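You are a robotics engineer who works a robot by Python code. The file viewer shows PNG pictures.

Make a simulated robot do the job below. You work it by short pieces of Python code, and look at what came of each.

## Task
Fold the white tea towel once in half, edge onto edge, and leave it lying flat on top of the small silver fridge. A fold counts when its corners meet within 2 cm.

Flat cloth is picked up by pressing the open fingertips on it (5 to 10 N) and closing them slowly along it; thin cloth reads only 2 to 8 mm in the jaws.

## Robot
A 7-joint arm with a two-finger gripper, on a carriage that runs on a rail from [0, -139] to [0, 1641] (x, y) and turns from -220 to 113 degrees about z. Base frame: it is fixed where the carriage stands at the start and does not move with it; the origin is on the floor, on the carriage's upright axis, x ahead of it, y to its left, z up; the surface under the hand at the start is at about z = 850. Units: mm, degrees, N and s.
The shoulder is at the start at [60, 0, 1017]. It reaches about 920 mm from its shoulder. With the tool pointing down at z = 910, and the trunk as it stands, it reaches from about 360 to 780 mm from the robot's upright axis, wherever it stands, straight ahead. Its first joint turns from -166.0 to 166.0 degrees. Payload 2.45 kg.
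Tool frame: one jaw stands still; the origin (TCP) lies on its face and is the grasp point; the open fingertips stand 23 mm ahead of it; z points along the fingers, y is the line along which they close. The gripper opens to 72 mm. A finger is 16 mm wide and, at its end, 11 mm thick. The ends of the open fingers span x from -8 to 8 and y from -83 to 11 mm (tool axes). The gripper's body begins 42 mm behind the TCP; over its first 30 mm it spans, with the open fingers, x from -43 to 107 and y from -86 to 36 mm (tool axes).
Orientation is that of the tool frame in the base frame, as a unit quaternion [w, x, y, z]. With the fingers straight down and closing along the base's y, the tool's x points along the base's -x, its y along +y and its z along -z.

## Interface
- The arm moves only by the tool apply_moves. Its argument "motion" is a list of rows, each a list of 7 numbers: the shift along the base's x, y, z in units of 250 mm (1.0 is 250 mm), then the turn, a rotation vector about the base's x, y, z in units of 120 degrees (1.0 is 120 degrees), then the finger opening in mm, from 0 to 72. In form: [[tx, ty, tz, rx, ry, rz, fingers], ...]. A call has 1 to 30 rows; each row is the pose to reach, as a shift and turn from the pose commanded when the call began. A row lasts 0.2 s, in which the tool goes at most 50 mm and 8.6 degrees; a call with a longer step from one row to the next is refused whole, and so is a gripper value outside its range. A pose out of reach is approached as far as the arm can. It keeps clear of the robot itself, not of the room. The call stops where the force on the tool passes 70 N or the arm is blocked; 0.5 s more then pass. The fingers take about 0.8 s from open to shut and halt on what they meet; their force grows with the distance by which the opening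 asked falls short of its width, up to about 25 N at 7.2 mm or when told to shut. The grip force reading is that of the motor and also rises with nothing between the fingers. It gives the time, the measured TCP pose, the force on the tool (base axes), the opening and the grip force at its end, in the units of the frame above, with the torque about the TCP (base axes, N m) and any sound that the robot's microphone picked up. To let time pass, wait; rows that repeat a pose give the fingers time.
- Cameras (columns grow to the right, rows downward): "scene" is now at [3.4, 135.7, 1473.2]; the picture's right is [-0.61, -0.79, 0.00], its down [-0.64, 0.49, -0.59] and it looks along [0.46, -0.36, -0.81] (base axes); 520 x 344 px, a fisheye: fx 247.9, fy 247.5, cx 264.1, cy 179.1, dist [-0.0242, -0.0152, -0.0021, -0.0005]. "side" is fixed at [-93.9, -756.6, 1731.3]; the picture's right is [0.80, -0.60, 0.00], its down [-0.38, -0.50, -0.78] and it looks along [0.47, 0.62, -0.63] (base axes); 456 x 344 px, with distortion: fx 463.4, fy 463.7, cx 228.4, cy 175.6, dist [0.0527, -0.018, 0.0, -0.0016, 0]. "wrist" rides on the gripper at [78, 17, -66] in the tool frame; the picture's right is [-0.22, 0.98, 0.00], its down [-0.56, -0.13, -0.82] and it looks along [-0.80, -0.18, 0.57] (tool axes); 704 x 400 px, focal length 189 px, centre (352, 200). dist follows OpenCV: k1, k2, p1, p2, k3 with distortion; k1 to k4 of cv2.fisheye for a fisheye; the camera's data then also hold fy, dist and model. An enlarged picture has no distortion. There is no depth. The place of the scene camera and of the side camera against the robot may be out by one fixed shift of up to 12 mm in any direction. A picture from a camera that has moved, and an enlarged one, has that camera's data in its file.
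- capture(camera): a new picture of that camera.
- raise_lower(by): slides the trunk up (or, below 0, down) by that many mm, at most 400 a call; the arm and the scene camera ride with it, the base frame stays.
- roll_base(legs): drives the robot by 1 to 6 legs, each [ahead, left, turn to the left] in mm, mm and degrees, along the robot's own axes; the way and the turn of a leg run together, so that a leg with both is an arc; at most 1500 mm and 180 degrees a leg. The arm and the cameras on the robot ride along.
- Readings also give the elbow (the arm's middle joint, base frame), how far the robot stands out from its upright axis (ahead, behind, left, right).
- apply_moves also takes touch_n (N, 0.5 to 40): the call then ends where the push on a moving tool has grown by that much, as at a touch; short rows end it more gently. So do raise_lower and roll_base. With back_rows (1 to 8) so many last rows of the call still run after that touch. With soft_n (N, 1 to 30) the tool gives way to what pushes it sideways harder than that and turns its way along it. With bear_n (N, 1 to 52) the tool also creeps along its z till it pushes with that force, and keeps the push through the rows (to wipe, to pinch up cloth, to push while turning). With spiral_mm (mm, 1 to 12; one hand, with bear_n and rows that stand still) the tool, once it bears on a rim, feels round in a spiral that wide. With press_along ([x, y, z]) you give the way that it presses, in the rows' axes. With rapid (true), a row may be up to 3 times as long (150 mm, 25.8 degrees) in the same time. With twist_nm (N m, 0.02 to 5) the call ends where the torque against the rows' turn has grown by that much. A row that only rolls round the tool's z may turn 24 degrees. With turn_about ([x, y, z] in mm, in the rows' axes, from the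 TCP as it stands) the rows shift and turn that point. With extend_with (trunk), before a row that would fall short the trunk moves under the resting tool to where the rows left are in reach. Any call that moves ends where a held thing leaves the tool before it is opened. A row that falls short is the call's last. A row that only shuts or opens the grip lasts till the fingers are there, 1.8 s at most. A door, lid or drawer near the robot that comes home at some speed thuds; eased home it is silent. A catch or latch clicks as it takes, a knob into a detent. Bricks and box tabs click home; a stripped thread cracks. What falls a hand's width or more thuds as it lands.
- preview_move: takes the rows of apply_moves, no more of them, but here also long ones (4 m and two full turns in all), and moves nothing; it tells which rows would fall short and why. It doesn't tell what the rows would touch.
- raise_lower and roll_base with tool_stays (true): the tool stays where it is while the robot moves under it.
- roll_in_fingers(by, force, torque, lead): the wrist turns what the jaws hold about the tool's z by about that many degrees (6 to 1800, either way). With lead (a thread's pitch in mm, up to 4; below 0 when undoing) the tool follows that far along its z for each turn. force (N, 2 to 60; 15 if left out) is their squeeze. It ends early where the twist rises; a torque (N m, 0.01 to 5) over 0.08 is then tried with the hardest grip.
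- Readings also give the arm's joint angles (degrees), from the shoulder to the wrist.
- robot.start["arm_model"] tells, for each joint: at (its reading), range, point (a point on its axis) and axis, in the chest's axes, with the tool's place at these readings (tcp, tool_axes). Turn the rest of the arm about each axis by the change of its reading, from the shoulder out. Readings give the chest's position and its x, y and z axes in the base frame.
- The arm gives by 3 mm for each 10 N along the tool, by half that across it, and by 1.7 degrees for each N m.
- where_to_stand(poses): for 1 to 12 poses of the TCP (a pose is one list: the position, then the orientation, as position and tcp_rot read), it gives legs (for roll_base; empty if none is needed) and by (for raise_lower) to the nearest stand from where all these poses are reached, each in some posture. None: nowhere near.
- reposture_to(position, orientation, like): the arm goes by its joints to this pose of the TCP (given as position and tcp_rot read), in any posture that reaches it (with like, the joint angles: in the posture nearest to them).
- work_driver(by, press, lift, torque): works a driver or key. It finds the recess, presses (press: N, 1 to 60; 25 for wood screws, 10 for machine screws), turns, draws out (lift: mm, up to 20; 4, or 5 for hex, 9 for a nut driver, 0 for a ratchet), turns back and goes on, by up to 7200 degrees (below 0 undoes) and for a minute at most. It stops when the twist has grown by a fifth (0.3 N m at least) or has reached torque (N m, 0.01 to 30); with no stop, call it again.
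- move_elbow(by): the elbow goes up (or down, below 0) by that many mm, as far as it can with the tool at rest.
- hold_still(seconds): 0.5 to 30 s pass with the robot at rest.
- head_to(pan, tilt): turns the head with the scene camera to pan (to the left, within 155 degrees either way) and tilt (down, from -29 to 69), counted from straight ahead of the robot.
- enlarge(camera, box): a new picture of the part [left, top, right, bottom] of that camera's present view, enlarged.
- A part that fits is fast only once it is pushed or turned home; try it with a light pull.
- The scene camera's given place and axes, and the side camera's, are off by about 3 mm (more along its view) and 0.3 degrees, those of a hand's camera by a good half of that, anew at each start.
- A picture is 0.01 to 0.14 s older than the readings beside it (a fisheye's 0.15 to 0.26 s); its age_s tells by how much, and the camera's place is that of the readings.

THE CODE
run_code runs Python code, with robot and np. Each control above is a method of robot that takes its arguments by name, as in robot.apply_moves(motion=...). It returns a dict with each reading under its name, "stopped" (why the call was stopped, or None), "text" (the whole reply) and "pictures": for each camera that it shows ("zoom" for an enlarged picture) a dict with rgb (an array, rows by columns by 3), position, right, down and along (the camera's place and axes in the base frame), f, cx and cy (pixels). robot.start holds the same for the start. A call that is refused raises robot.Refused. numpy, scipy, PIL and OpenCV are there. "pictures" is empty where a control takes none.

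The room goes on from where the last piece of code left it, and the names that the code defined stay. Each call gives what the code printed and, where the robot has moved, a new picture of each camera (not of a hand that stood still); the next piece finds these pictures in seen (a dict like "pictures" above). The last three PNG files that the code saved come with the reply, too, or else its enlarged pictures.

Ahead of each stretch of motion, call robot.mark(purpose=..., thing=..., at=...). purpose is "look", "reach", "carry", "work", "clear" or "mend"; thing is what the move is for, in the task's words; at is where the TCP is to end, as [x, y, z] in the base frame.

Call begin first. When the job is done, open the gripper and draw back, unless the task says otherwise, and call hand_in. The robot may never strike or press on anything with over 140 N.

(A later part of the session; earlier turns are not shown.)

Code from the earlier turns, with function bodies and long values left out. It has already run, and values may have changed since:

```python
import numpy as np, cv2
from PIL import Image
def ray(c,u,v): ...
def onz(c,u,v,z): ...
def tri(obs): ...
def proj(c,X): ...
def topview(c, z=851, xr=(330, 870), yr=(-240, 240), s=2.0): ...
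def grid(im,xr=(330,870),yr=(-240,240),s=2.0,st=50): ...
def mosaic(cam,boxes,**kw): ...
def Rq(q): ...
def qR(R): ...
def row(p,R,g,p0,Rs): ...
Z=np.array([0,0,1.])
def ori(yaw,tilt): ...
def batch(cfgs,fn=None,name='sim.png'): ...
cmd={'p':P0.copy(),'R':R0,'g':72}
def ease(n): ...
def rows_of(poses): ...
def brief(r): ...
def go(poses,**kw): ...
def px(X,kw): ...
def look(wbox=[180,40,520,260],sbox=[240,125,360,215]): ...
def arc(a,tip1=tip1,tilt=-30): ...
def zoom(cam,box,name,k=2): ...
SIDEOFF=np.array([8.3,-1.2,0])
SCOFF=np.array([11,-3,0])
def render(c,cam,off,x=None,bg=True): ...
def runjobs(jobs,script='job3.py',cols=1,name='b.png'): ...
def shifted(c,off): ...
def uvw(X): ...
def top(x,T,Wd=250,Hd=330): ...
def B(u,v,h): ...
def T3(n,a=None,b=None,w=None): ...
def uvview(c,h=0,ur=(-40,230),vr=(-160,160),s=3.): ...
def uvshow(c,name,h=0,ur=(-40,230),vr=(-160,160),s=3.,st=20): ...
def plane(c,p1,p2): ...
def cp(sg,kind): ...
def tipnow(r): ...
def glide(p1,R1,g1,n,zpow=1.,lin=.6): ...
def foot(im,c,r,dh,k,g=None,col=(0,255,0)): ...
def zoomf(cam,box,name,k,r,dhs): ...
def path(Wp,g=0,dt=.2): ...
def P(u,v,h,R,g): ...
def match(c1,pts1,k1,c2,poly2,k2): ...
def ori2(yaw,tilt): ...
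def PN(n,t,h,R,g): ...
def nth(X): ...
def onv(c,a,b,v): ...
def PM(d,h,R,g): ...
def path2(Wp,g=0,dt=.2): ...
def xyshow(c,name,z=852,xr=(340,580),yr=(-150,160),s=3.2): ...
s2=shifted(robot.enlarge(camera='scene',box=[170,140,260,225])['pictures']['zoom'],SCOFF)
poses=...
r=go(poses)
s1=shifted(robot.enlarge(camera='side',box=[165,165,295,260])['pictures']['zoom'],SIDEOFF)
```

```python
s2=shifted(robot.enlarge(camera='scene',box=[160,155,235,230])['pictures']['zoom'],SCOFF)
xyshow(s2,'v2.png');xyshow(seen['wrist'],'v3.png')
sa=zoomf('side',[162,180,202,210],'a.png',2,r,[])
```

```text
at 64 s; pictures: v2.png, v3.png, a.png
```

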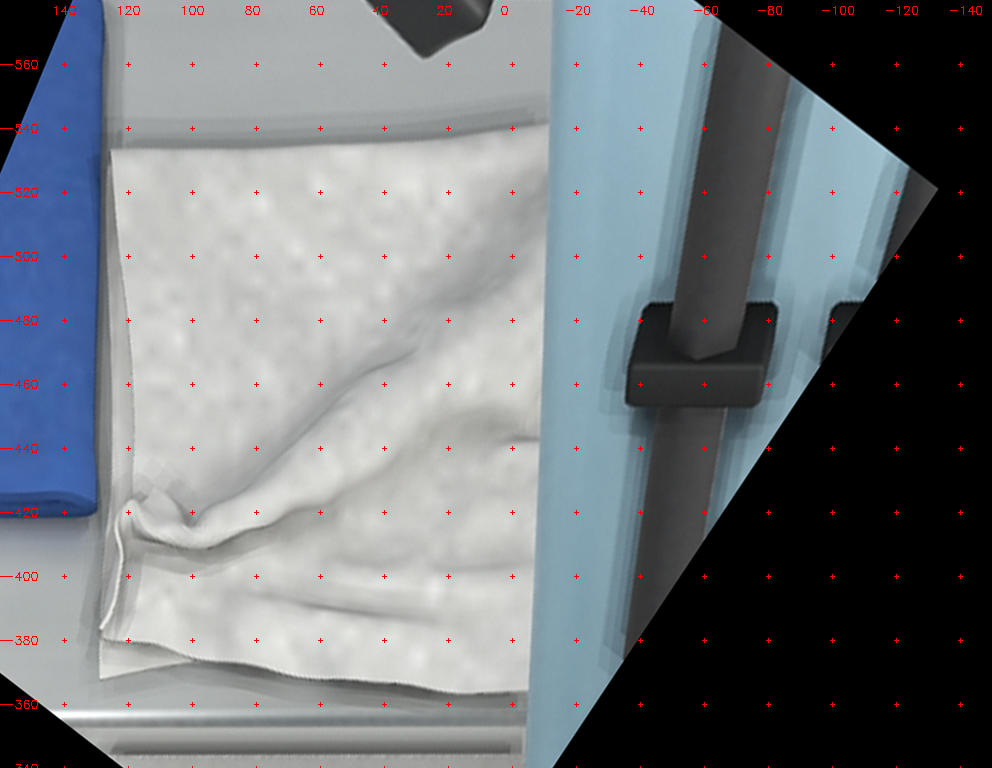

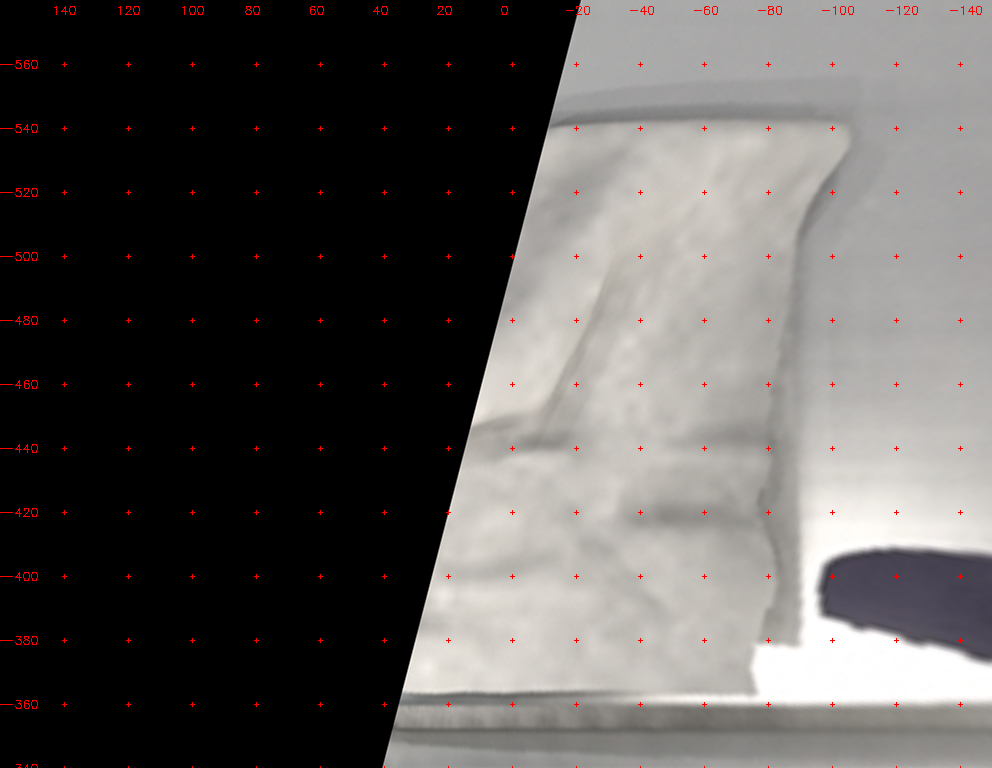

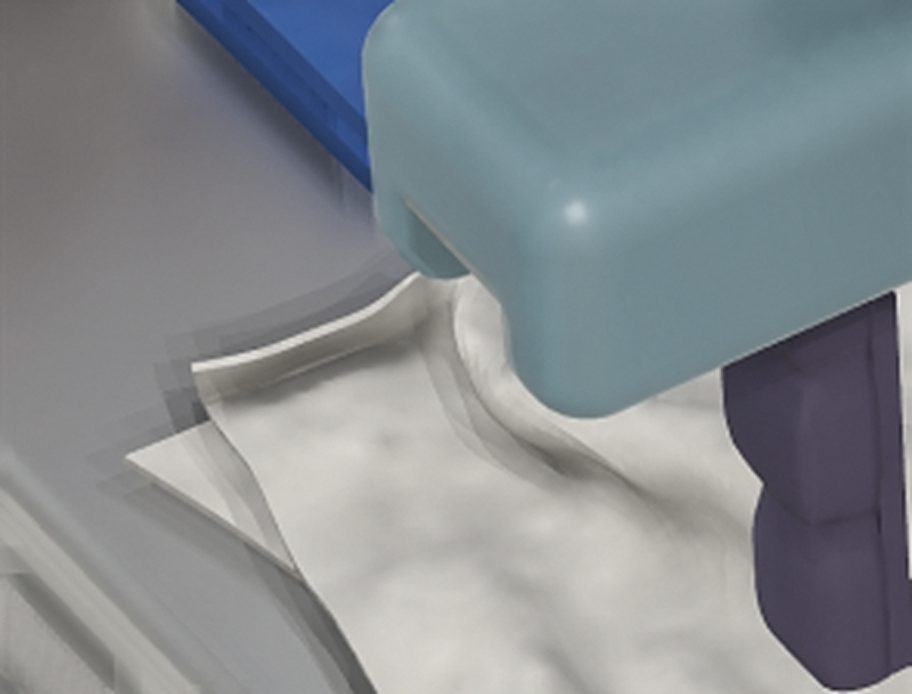

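```python
sb=zoomf('scene',[170,195,205,230],'b.png',1.7,r,[])
s3=zoomf('side',[198,218,243,252],'d.png',2,r,[])
sw=zoomf('wrist',[290,80,420,170],'c.png',1.5,r,[])
```

```text
at 64 s; pictures: b.png, d.png, c.png
```

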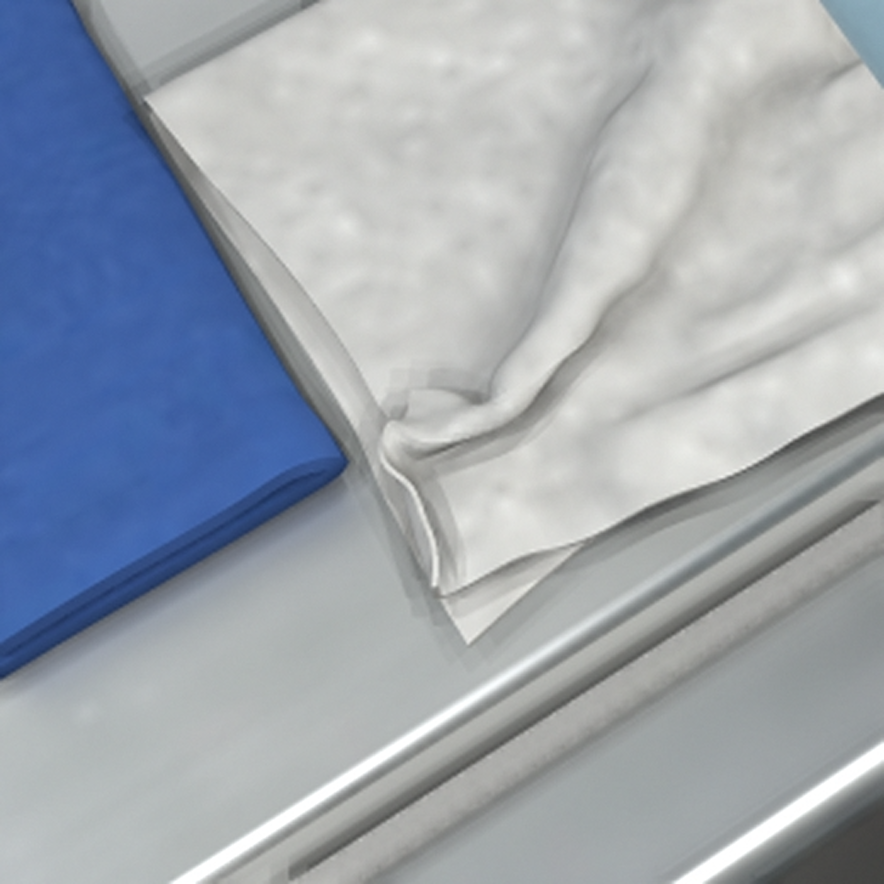

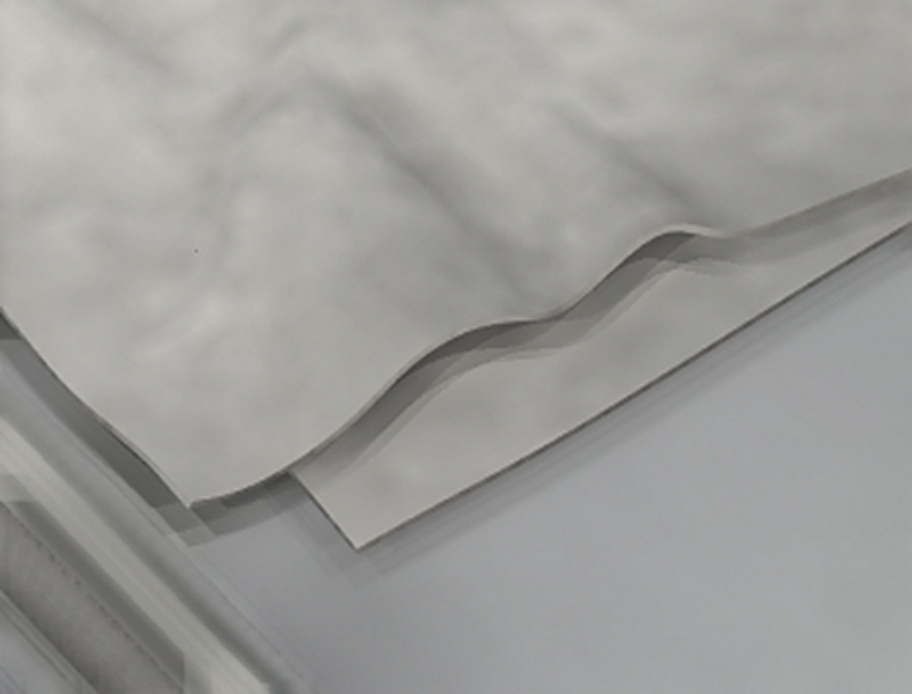

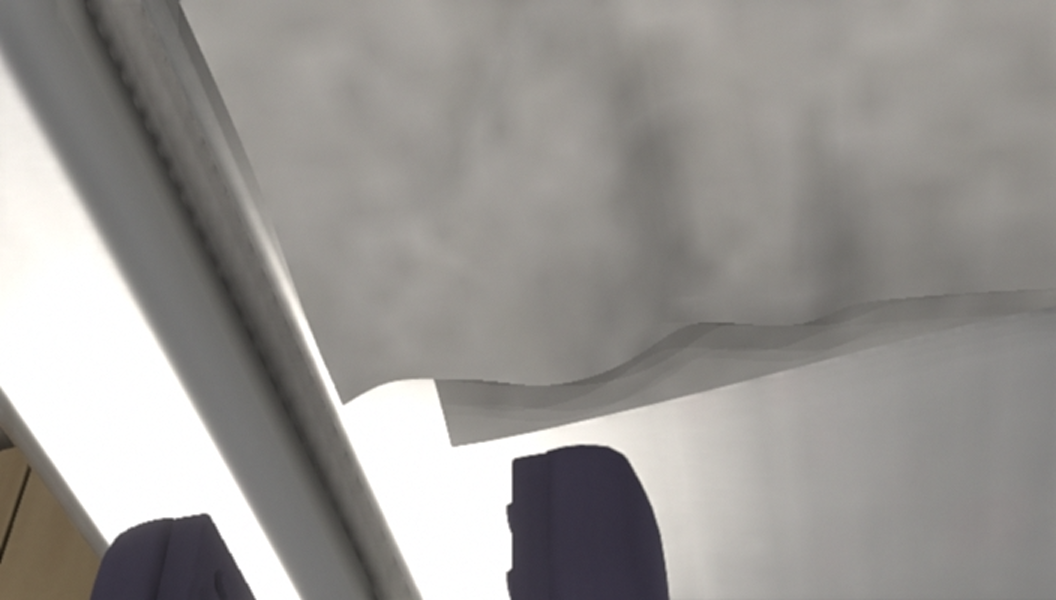

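```python
def t2(n,*o):
    X,e=tri([(c,a/k,b/k) for c,a,b,k in o]);print(n,X,[float(v) for v in e]);return X
Lt=t2('L top',(sa,192,367,2),(sb,437,590,1.7));Lb=t2('L bot',(sa,126,458,2),(sb,468,644,1.7))
Rt=t2('R top',(s3,190,507,2),(sw,344,404,1.5));Rb=t2('R bot',(s3,360,548,2),(sw,453,445,1.5))
print('L',Lt-Lb,np.linalg.norm(Lt-Lb),'R',Rt-Rb,np.linalg.norm(Rt-Rb))
t2('knot',(sa,420,275,2),(sb,385,430,1.7))
print(onz(s3,190/2,507/2,853),onz(sw,344/1.5,404/1.5,853),onz(s3,360/2,548/2,851.5),onz(sw,453/1.5,445/1.5,851.5))
cmd['p']=np.array(r['position'],float)
Rx=ori(-79.6,0)
for tl in [0,5,10]:
    R=ori2(-79.6,tl);print(tl,robot.preview_move(motion=rows_of([(np.array([360,-62,852.])-R.apply([0,0,23]),R,0)]))['text'])
xyshow(seen['wrist'],'v3.png',xr=(320,420),yr=(-120,0),s=8.);
```

```text
L top [377.2 128.4 861.3] [0.6, 0.6]
L bot [367.4 128.8 851.8] [0.0, 0.0]
R top [362.7 -76.2 854. ] [1.0, 1.0]
R bot [377.3 -91.8 850.4] [0.5, 0.5]
L [ 9.7 -0.4  9.5] 13.627023281222884 R [-14.5  15.6   3.6] 21.615731445059993
knot [408.2 120.3 868.8] [2.4, 2.4]
[362.3 -75.  853. ] [363.2 -77.4 853. ] [376.2 -92.5 851.5] [378.  -91.3 851.5]
0 every row is in reach
5 every row is in reach
10 every row is in reach
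at 64 s; pictures: scene, wrist, side, v3.png
```

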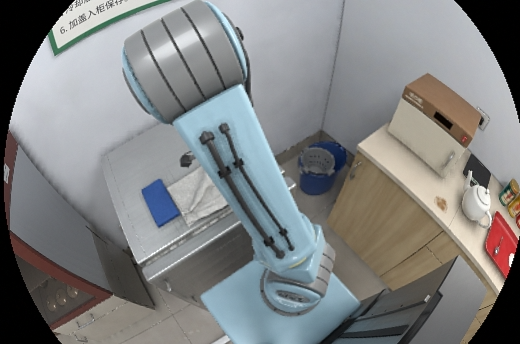

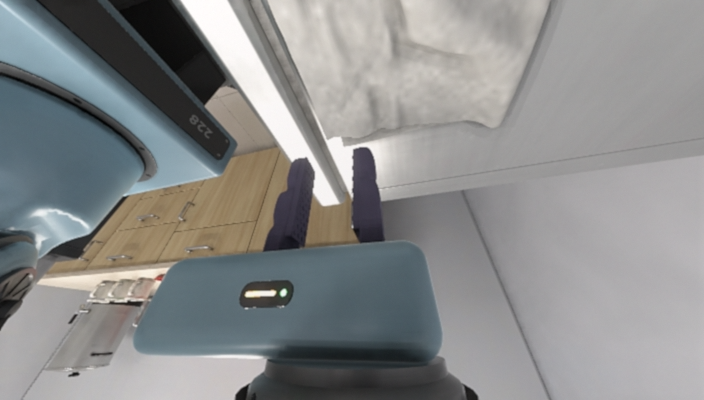

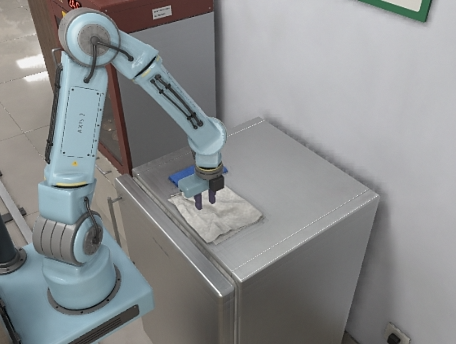

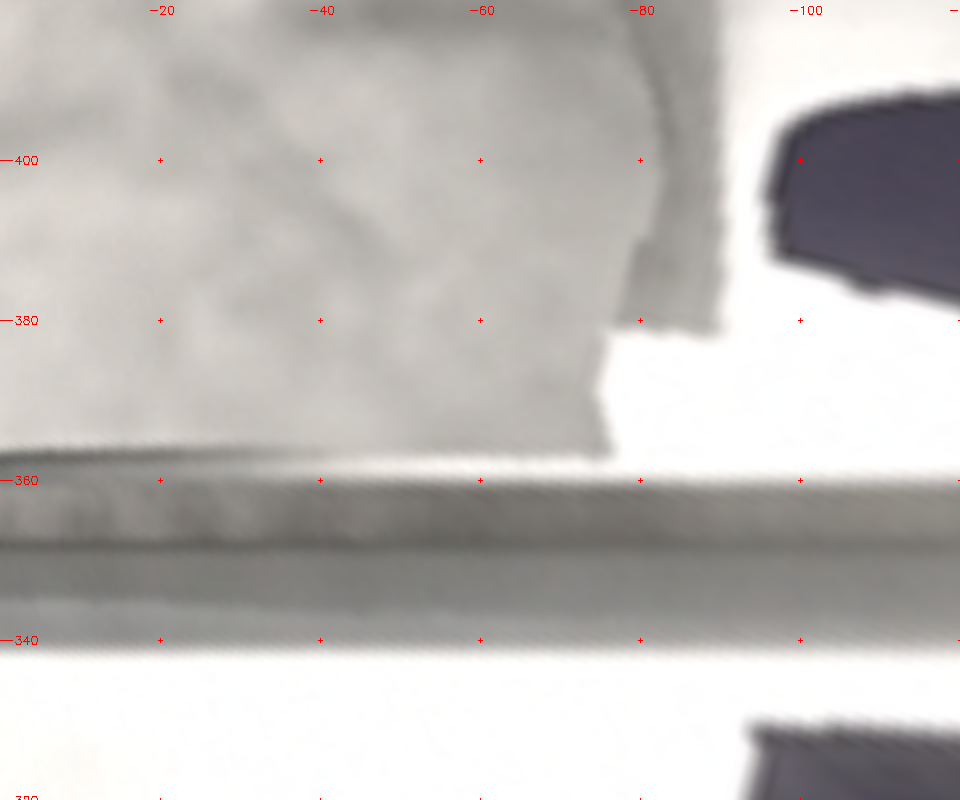

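```python
tgt=np.array([361.5,-63,861+23.])
poses=glide(tgt,Rx,0,6,zpow=1.3,lin=.3)
robot.mark(purpose='reach',thing='right corner of the white tea towel',at=[361.5,-63,875])
r=go(poses)
cmd['p']=np.array(r['position'],float)
b=np.array([361.5,-63,cmd['p'][2]])
r=go([(b-Z*d,Rx,0) for d in [3,6,8,10,12]],touch_n=2.5)
s3=zoomf('side',[193,215,243,253],'d.png',2,r,[])
sw=zoomf('wrist',[270,90,440,220],'c.png',1.5,r,[])
```

```text
t: 65.6
position: [361.4, -64.6, 881.9]
tcp_rot: [-0.001, 0.709, 0.705, 0.0]
wrist_force: [0.1, -0.2, -0.7]
wrist_torque: [0.02, 0.03, -0.01]
grip_width: 0.0
grip_force: 18.4
joint angles: [-11.4, 26.5, -27.8, 143.5, 38.7, 20.3, 28.7]
elbow: [270.3, 23.9, 1365.4]
joints allow a turn about the tool's z of: [250.0, -310.0]
trunk travel left (down, up): [-500.0, 90.0]
robot x, y, heading: [-2.1, 0.4, -0.2]
stands out: [424.0, 228.0, 1851.0, 349.0]
chest position: [-0.2, 0.7, 1016.5]
chest axes: [[1.0, 0.0, 0.0], [0.0, 1.0, 0.0], [0.0, 0.0, 1.0]]
head pan, tilt: [-37.7, 54.0]
t: 67.2
position: [361.0, -61.5, 875.5]
tcp_rot: [0.0, 0.709, 0.706, 0.0]
wrist_force: [0.1, 0.6, 2.0]
wrist_torque: [0.0, 0.01, 0.0]
grip_width: 0.0
grip_force: 18.7
joint angles: [-9.7, 27.4, -25.4, 143.7, 41.3, 18.5, 27.6]
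elbow: [275.2, 18.4, 1359.8]
joints allow a turn about the tool's z of: [250.0, -310.0]
trunk travel left (down, up): [-500.0, 90.0]
robot x, y, heading: [-2.1, 0.4, -0.2]
stands out: [424.0, 228.0, 1851.0, 349.0]
chest position: [-0.2, 0.7, 1016.5]
chest axes: [[1.0, 0.0, 0.0], [0.0, 1.0, 0.0], [0.0, 0.0, 1.0]]
head pan, tilt: [-37.7, 54.0]
stopped in row 5: the force on the tool changed by as much as was asked; the commanded pose now lies on the row's line, as far along as the tool got
at 67 s; pictures: scene, wrist, side, d.png, c.png
```

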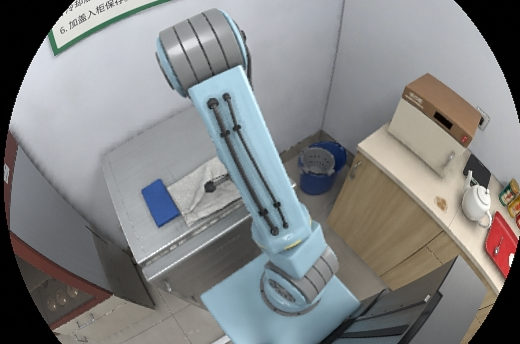

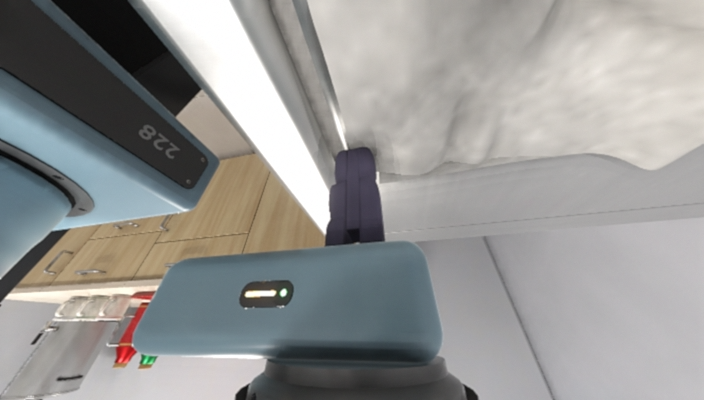

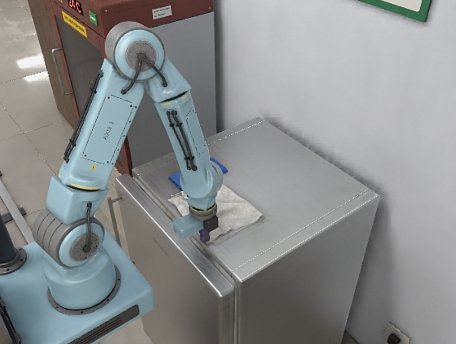

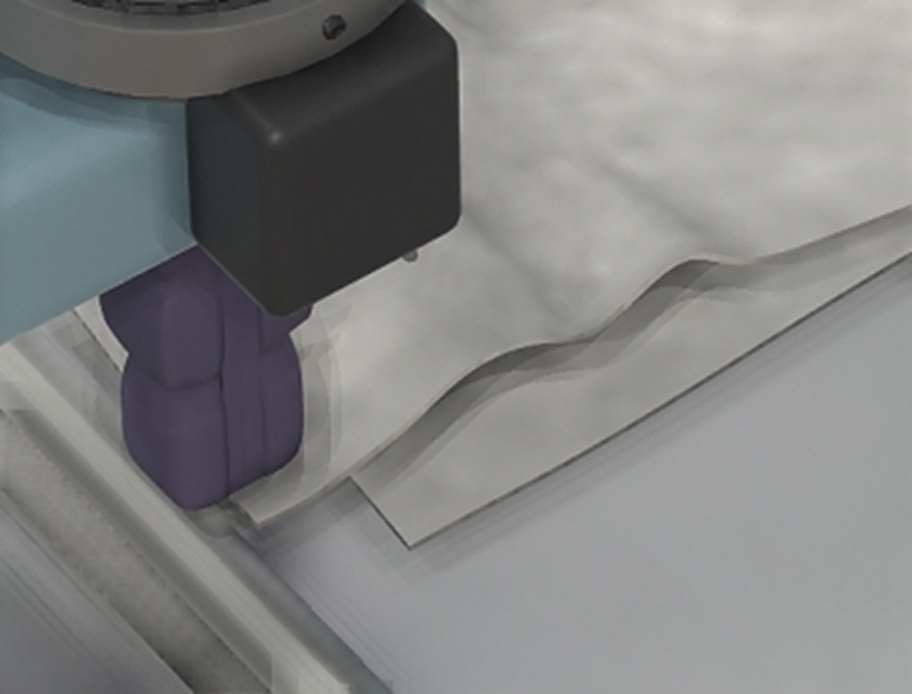

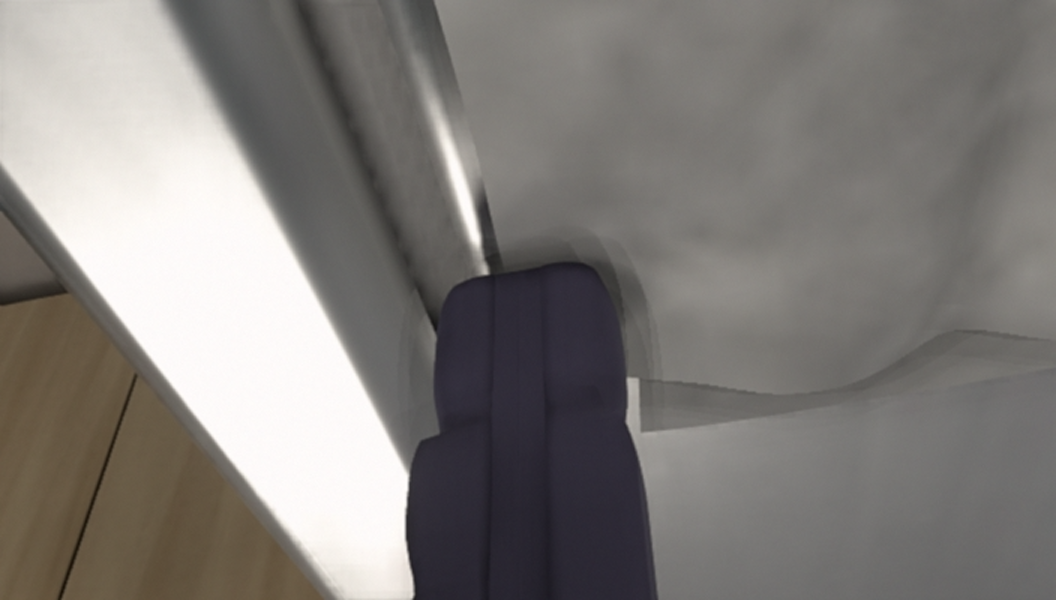

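```python
b=cmd['p'].copy()
robot.mark(purpose='work',thing='right corner of the white tea towel',at=[365,-75,875])
r=go([(b+np.array([4.5,-13,0])*q,Rx,0) for q in [0,.15,.35,.6,.82,1]],bear_n=3)
s3=zoomf('side',[193,215,243,253],'d.png',2,r,[])
sa=zoomf('side',[162,180,202,210],'a.png',2,r,[])
sb=zoomf('scene',[165,185,215,235],'b.png',1.7,r,[])
```

```text
t: 68.7
position: [365.8, -74.8, 875.6]
tcp_rot: [0.0, 0.709, 0.706, 0.0]
wrist_force: [0.1, 0.7, 2.9]
wrist_torque: [0.02, -0.02, 0.01]
grip_width: 0.0
grip_force: 18.7
joint angles: [-7.8, 28.0, -25.7, 142.3, 40.2, 19.5, 26.2]
elbow: [280.6, 14.8, 1359.2]
joints allow a turn about the tool's z of: [250.0, -310.0]
trunk travel left (down, up): [-500.0, 90.0]
robot x, y, heading: [-2.1, 0.4, -0.2]
stands out: [429.0, 228.0, 1851.0, 349.0]
chest position: [-0.3, 0.7, 1016.5]
chest axes: [[1.0, 0.0, 0.0001], [0.0, 1.0, 0.0], [-0.0001, 0.0, 1.0]]
head pan, tilt: [-37.7, 54.0]
at 69 s; pictures: scene, wrist, side, d.png, a.png, b.png
```

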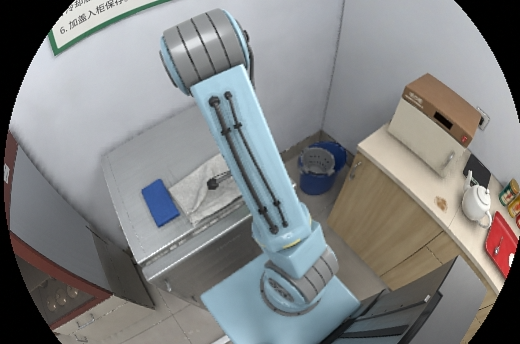

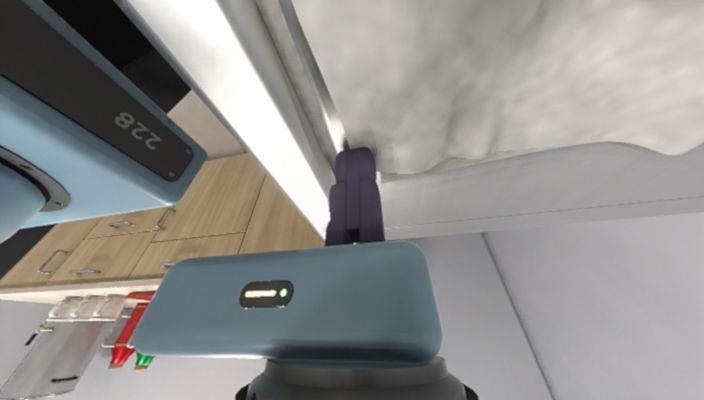

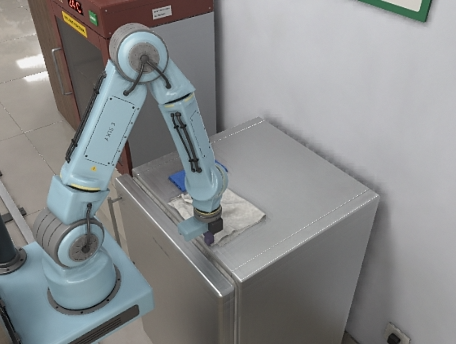

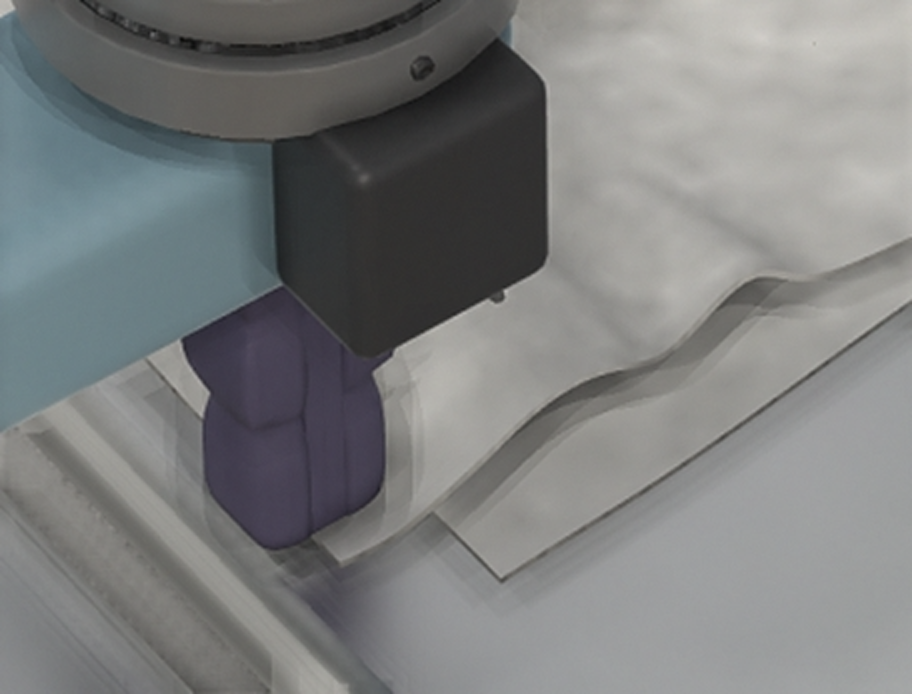

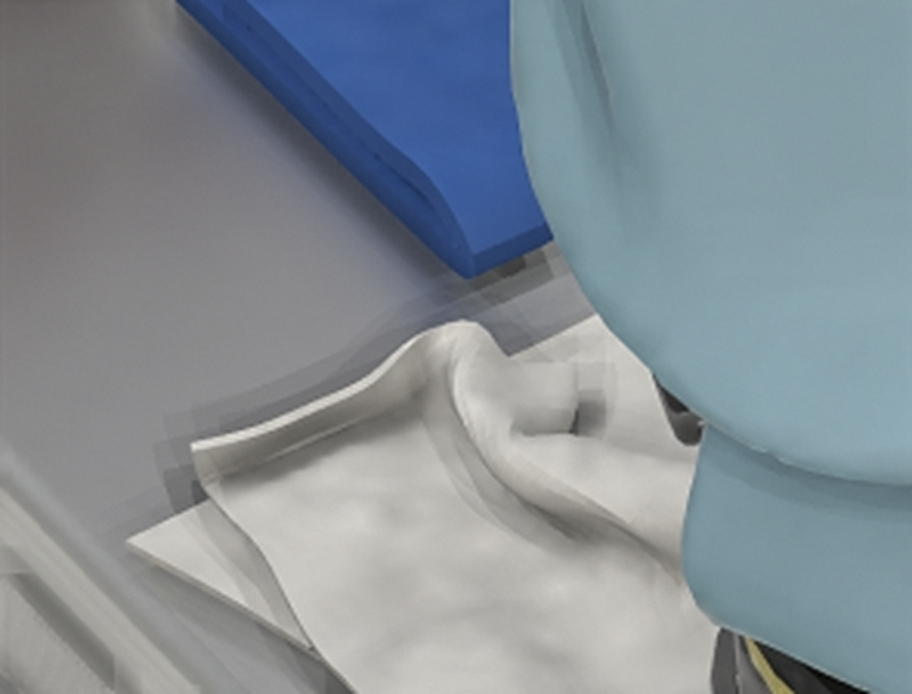

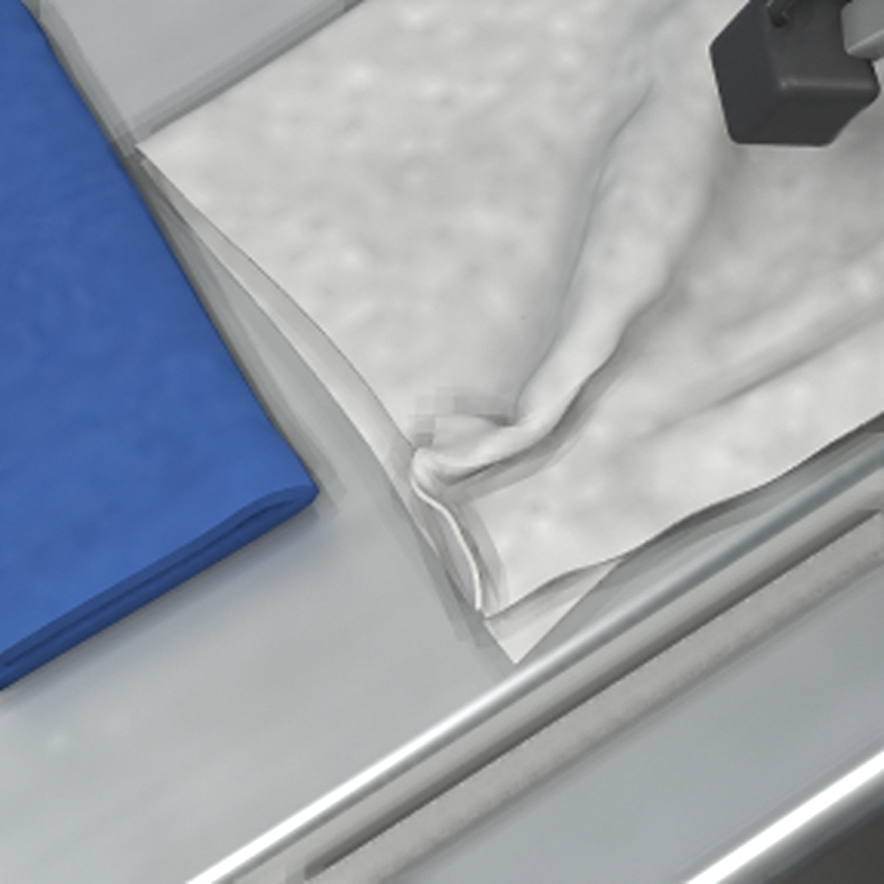

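```python
s1=shifted(robot.enlarge(camera='side',box=[200,200,280,255])['pictures']['zoom'],SIDEOFF)
xyshow(s1,'v1.png',z=853,xr=(350,560),yr=(-140,-40),s=5.)
xyshow(seen['wrist'],'v3.png',z=853,xr=(350,560),yr=(-140,-40),s=5.)
s2=shifted(robot.enlarge(camera='scene',box=[160,155,235,230])['pictures']['zoom'],SCOFF)
xyshow(s2,'v2.png');
```

```text
at 69 s; pictures: v1.png, v3.png, v2.png
```

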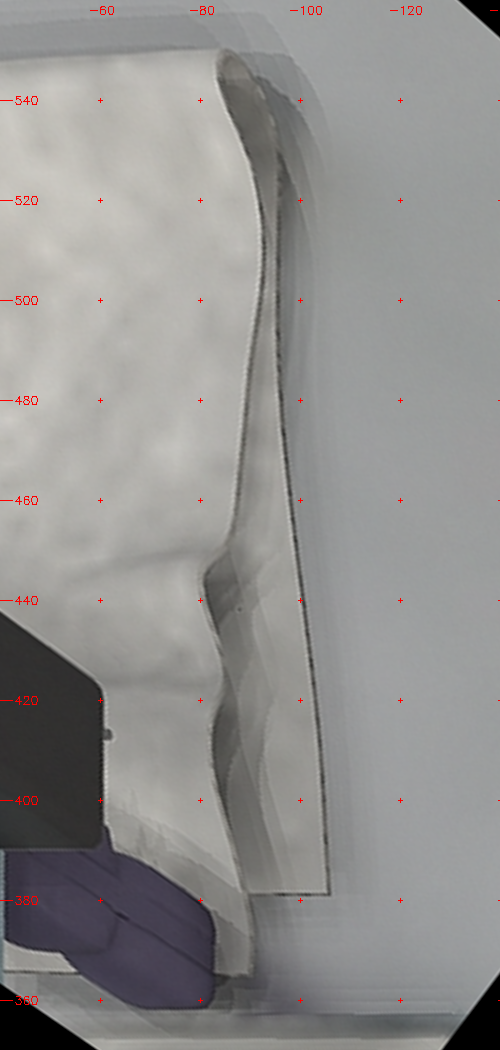

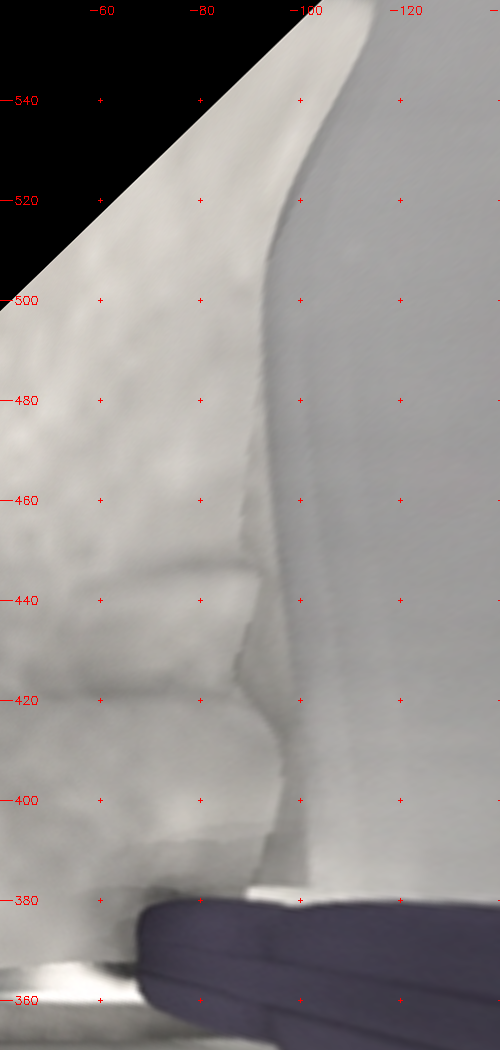

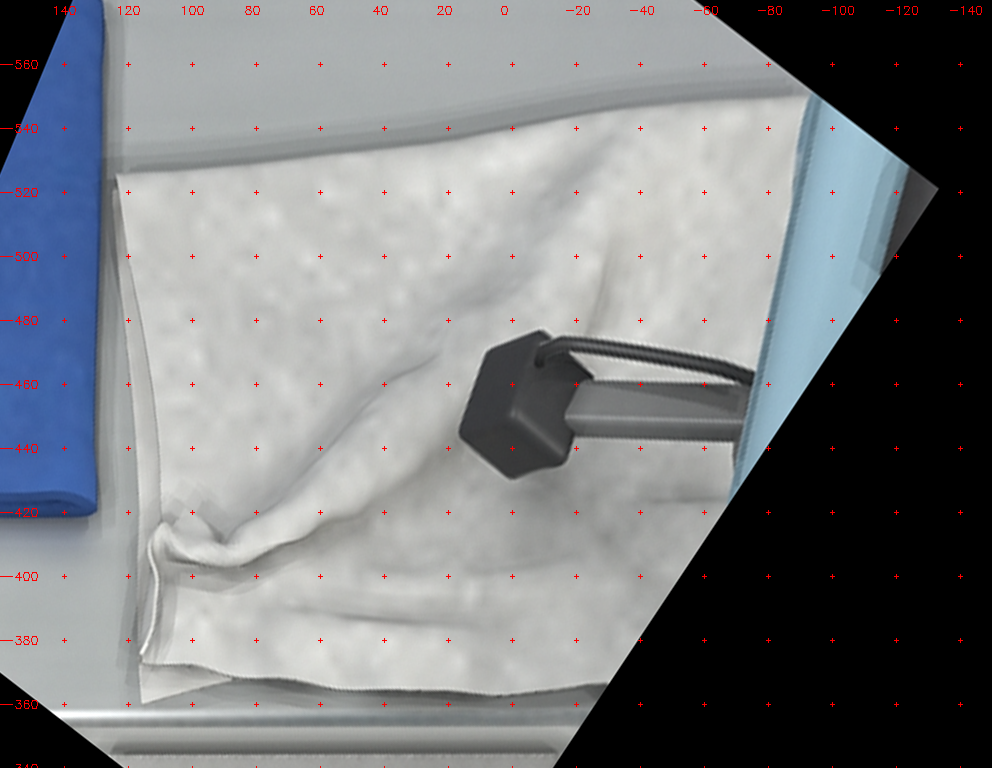

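```python
cmd['p']=np.array(r['position'],float)
Rp=ori2(-70.9,-1.2)
def PX(x,y,z,R,g): return (np.array([x,y,z],float)-R.apply([0,0,23]),R,g)
poses=[PX(366,-75,862,Rx,0),PX(378,-78,876,ori2(-78,0),14),PX(405,-84,881,ori2(-75,-.5),32),PX(432,-88.5,877,ori2(-72.5,-1),46),PX(446,-90.5,869,Rp,50),PX(449,-91,864,Rp,50)]
print(robot.preview_move(motion=rows_of(poses))['text'])
robot.mark(purpose='reach',thing='right edge of the white tea towel',at=[449,-91,877])
r=go(poses)
def xyfoot(c,name,r,z=853,xr=(350,560),yr=(-140,-40),s=5.):
    im=grid(topview(c,z=z,xr=xr,yr=yr,s=s),xr=xr,yr=yr,s=s,st=20)
    p=np.array(r['position']);Rm=Rq(r['tcp_rot']);g=r['grip_width'];kw=dict(xr=xr,yr=yr,s=s)
    for y0,y1 in [(0,11),(-g-11,-g)]:
        cv2.polylines(im,[np.array([px(p+Rm.apply([a,b,23]),kw) for a,b in [(-8,y0),(8,y0),(8,y1),(-8,y1)]])],True,(0,255,0),1)
    return im
s1=shifted(robot.enlarge(camera='side',box=[200,200,280,255])['pictures']['zoom'],SIDEOFF)
w1=robot.capture(camera='wrist')['pictures']['wrist']
Image.fromarray(np.hstack([xyfoot(s1,'',r),xyfoot(w1,'',r)])).save('v1.png')
s3=zoomf('side',[198,208,268,255],'d.png',2,r,[0,tipnow(r)[2]-853])
sw=zoomf('wrist',[220,70,440,220],'c.png',1.5,r,[0,tipnow(r)[2]-853])
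```

```text
every row is in reach
t: 70.4
position: [448.1, -92.0, 886.7]
tcp_rot: [0.007, 0.651, 0.759, 0.008]
wrist_force: [-0.6, 0.9, 1.5]
wrist_torque: [0.0, -0.05, -0.04]
grip_width: 50.0
grip_force: 0.0
joint angles: [-9.4, 32.6, -28.8, 127.4, 28.5, 31.2, 24.8]
elbow: [306.1, 22.7, 1340.5]
joints allow a turn about the tool's z of: [250.0, -280.0]
trunk travel left (down, up): [-500.0, 90.0]
robot x, y, heading: [-2.1, 0.4, -0.2]
stands out: [508.0, 228.0, 1851.0, 349.0]
chest position: [-0.3, 0.7, 1016.5]
chest axes: [[1.0, 0.0, 0.0001], [0.0, 1.0, 0.0], [-0.0001, 0.0, 1.0]]
head pan, tilt: [-37.7, 54.0]
at 70 s; pictures: scene, wrist, side, v1.png, d.png, c.png
```

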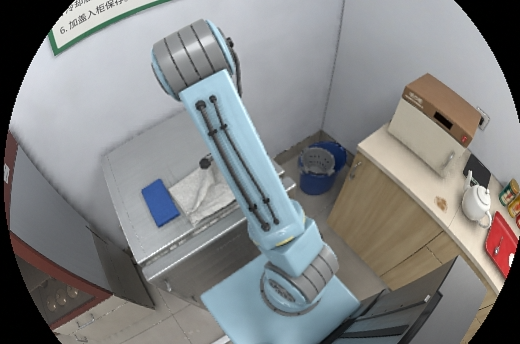

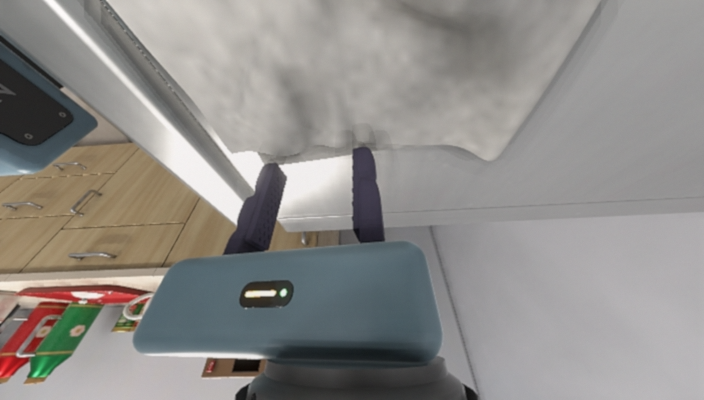

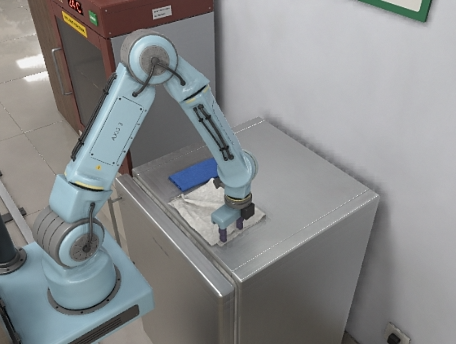

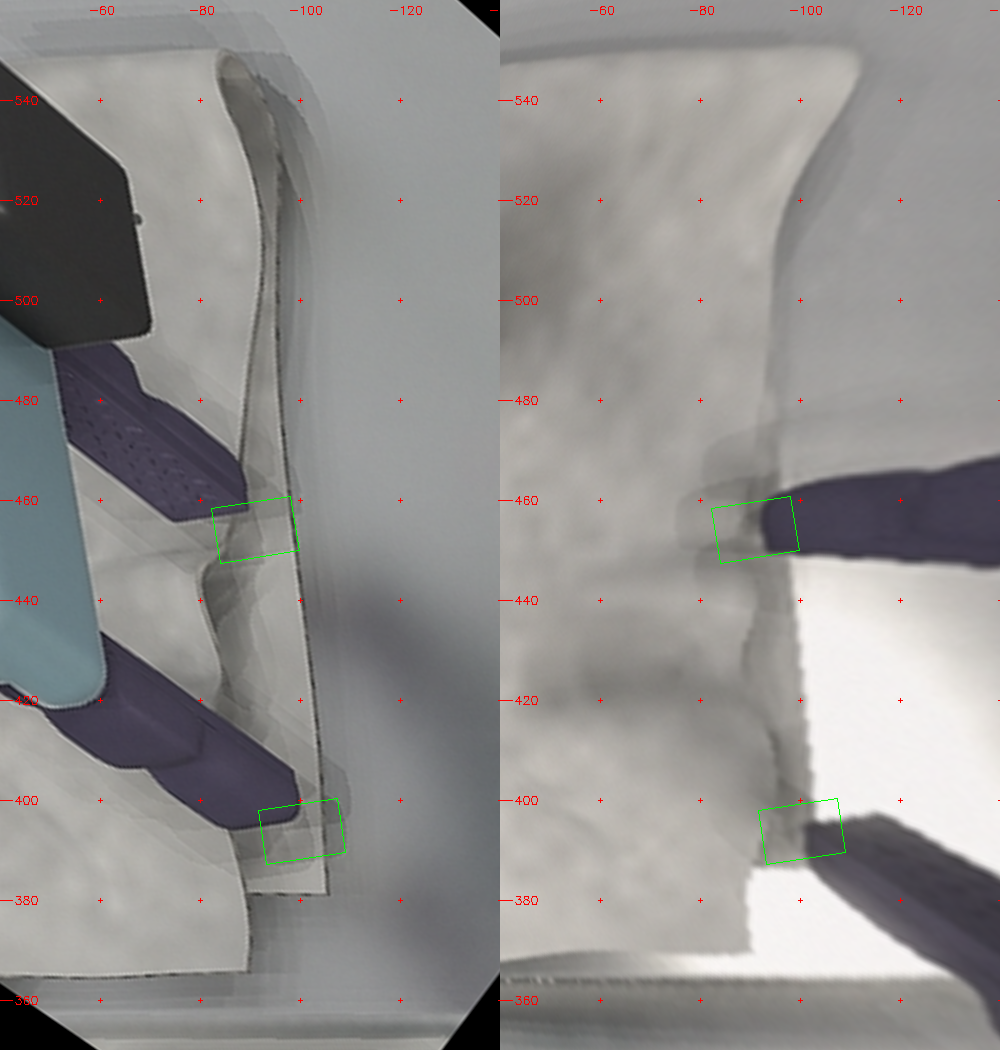

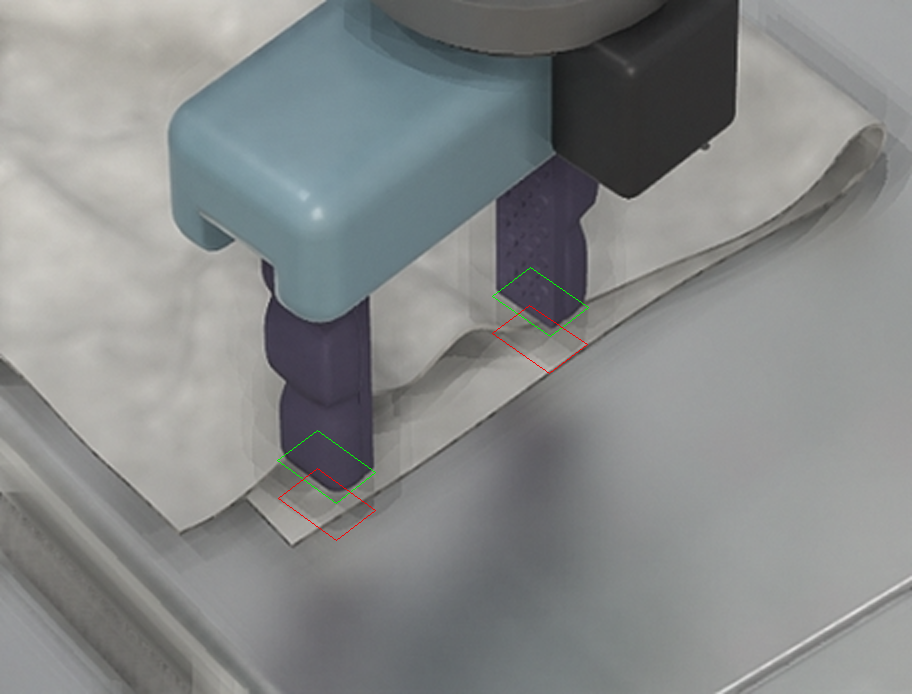

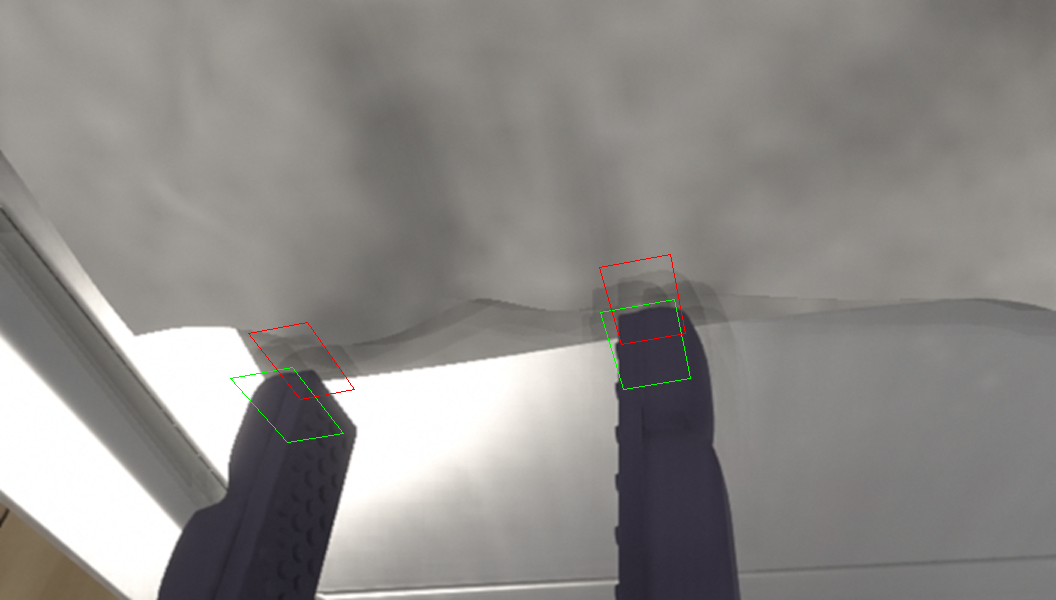

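```python
cmd['p']=np.array(r['position'],float)
Rp=ori2(-69,-1.2)
b=cmd['p']+np.array([1,2,0])
r=go([(b-Z*d,Rp,50) for d in [3,6,8,10,12]],touch_n=4)
b=cmd['p'].copy()
r=go([(b,Rp,50)]*3,bear_n=8)
s3=zoomf('side',[198,208,268,255],'d.png',2,r,[])
sw=zoomf('wrist',[220,70,440,220],'c.png',1.5,r,[])
```

```text
t: 72.1
position: [448.5, -89.4, 875.5]
tcp_rot: [0.006, 0.64, 0.768, 0.008]
wrist_force: [0.0, -0.4, 1.2]
wrist_torque: [-0.01, 0.04, -0.02]
grip_width: 50.0
grip_force: 0.0
joint angles: [-8.1, 33.7, -26.9, 127.5, 29.8, 29.4, 23.1]
elbow: [314.0, 20.9, 1334.2]
joints allow a turn about the tool's z of: [250.0, -280.0]
trunk travel left (down, up): [-500.0, 90.0]
robot x, y, heading: [-2.1, 0.4, -0.2]
stands out: [509.0, 228.0, 1851.0, 349.0]
chest position: [-0.2, 0.7, 1016.5]
chest axes: [[1.0, 0.0, 0.0], [0.0, 1.0, 0.0], [0.0, 0.0, 1.0]]
head pan, tilt: [-37.7, 54.0]
stopped in row 5: the force on the tool changed by as much as was asked; the commanded pose now lies on the row's line, as far along as the tool got
t: 72.8
position: [449.4, -89.2, 876.6]
tcp_rot: [0.003, 0.641, 0.768, 0.006]
wrist_force: [1.8, -0.8, 7.9]
mean force: [0.66, 0.27, 6.25]
wrist_torque: [-0.05, 0.31, 0.02]
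grip_width: 49.2
grip_force: 0.1
joint angles: [-8.3, 34.0, -27.1, 127.3, 29.5, 29.7, 23.3]
elbow: [314.6, 19.0, 1332.1]
joints allow a turn about the tool's z of: [250.0, -280.0]
trunk travel left (down, up): [-500.0, 90.0]
robot x, y, heading: [-2.1, 0.4, -0.2]
stands out: [511.0, 228.0, 1851.0, 349.0]
chest position: [-0.4, 0.8, 1016.7]
chest axes: [[1.0, 0.0, 0.0002], [0.0, 1.0, -0.0001], [-0.0002, 0.0001, 1.0]]
head pan, tilt: [-37.7, 54.0]
at 73 s; pictures: scene, wrist, side, d.png, c.png
```

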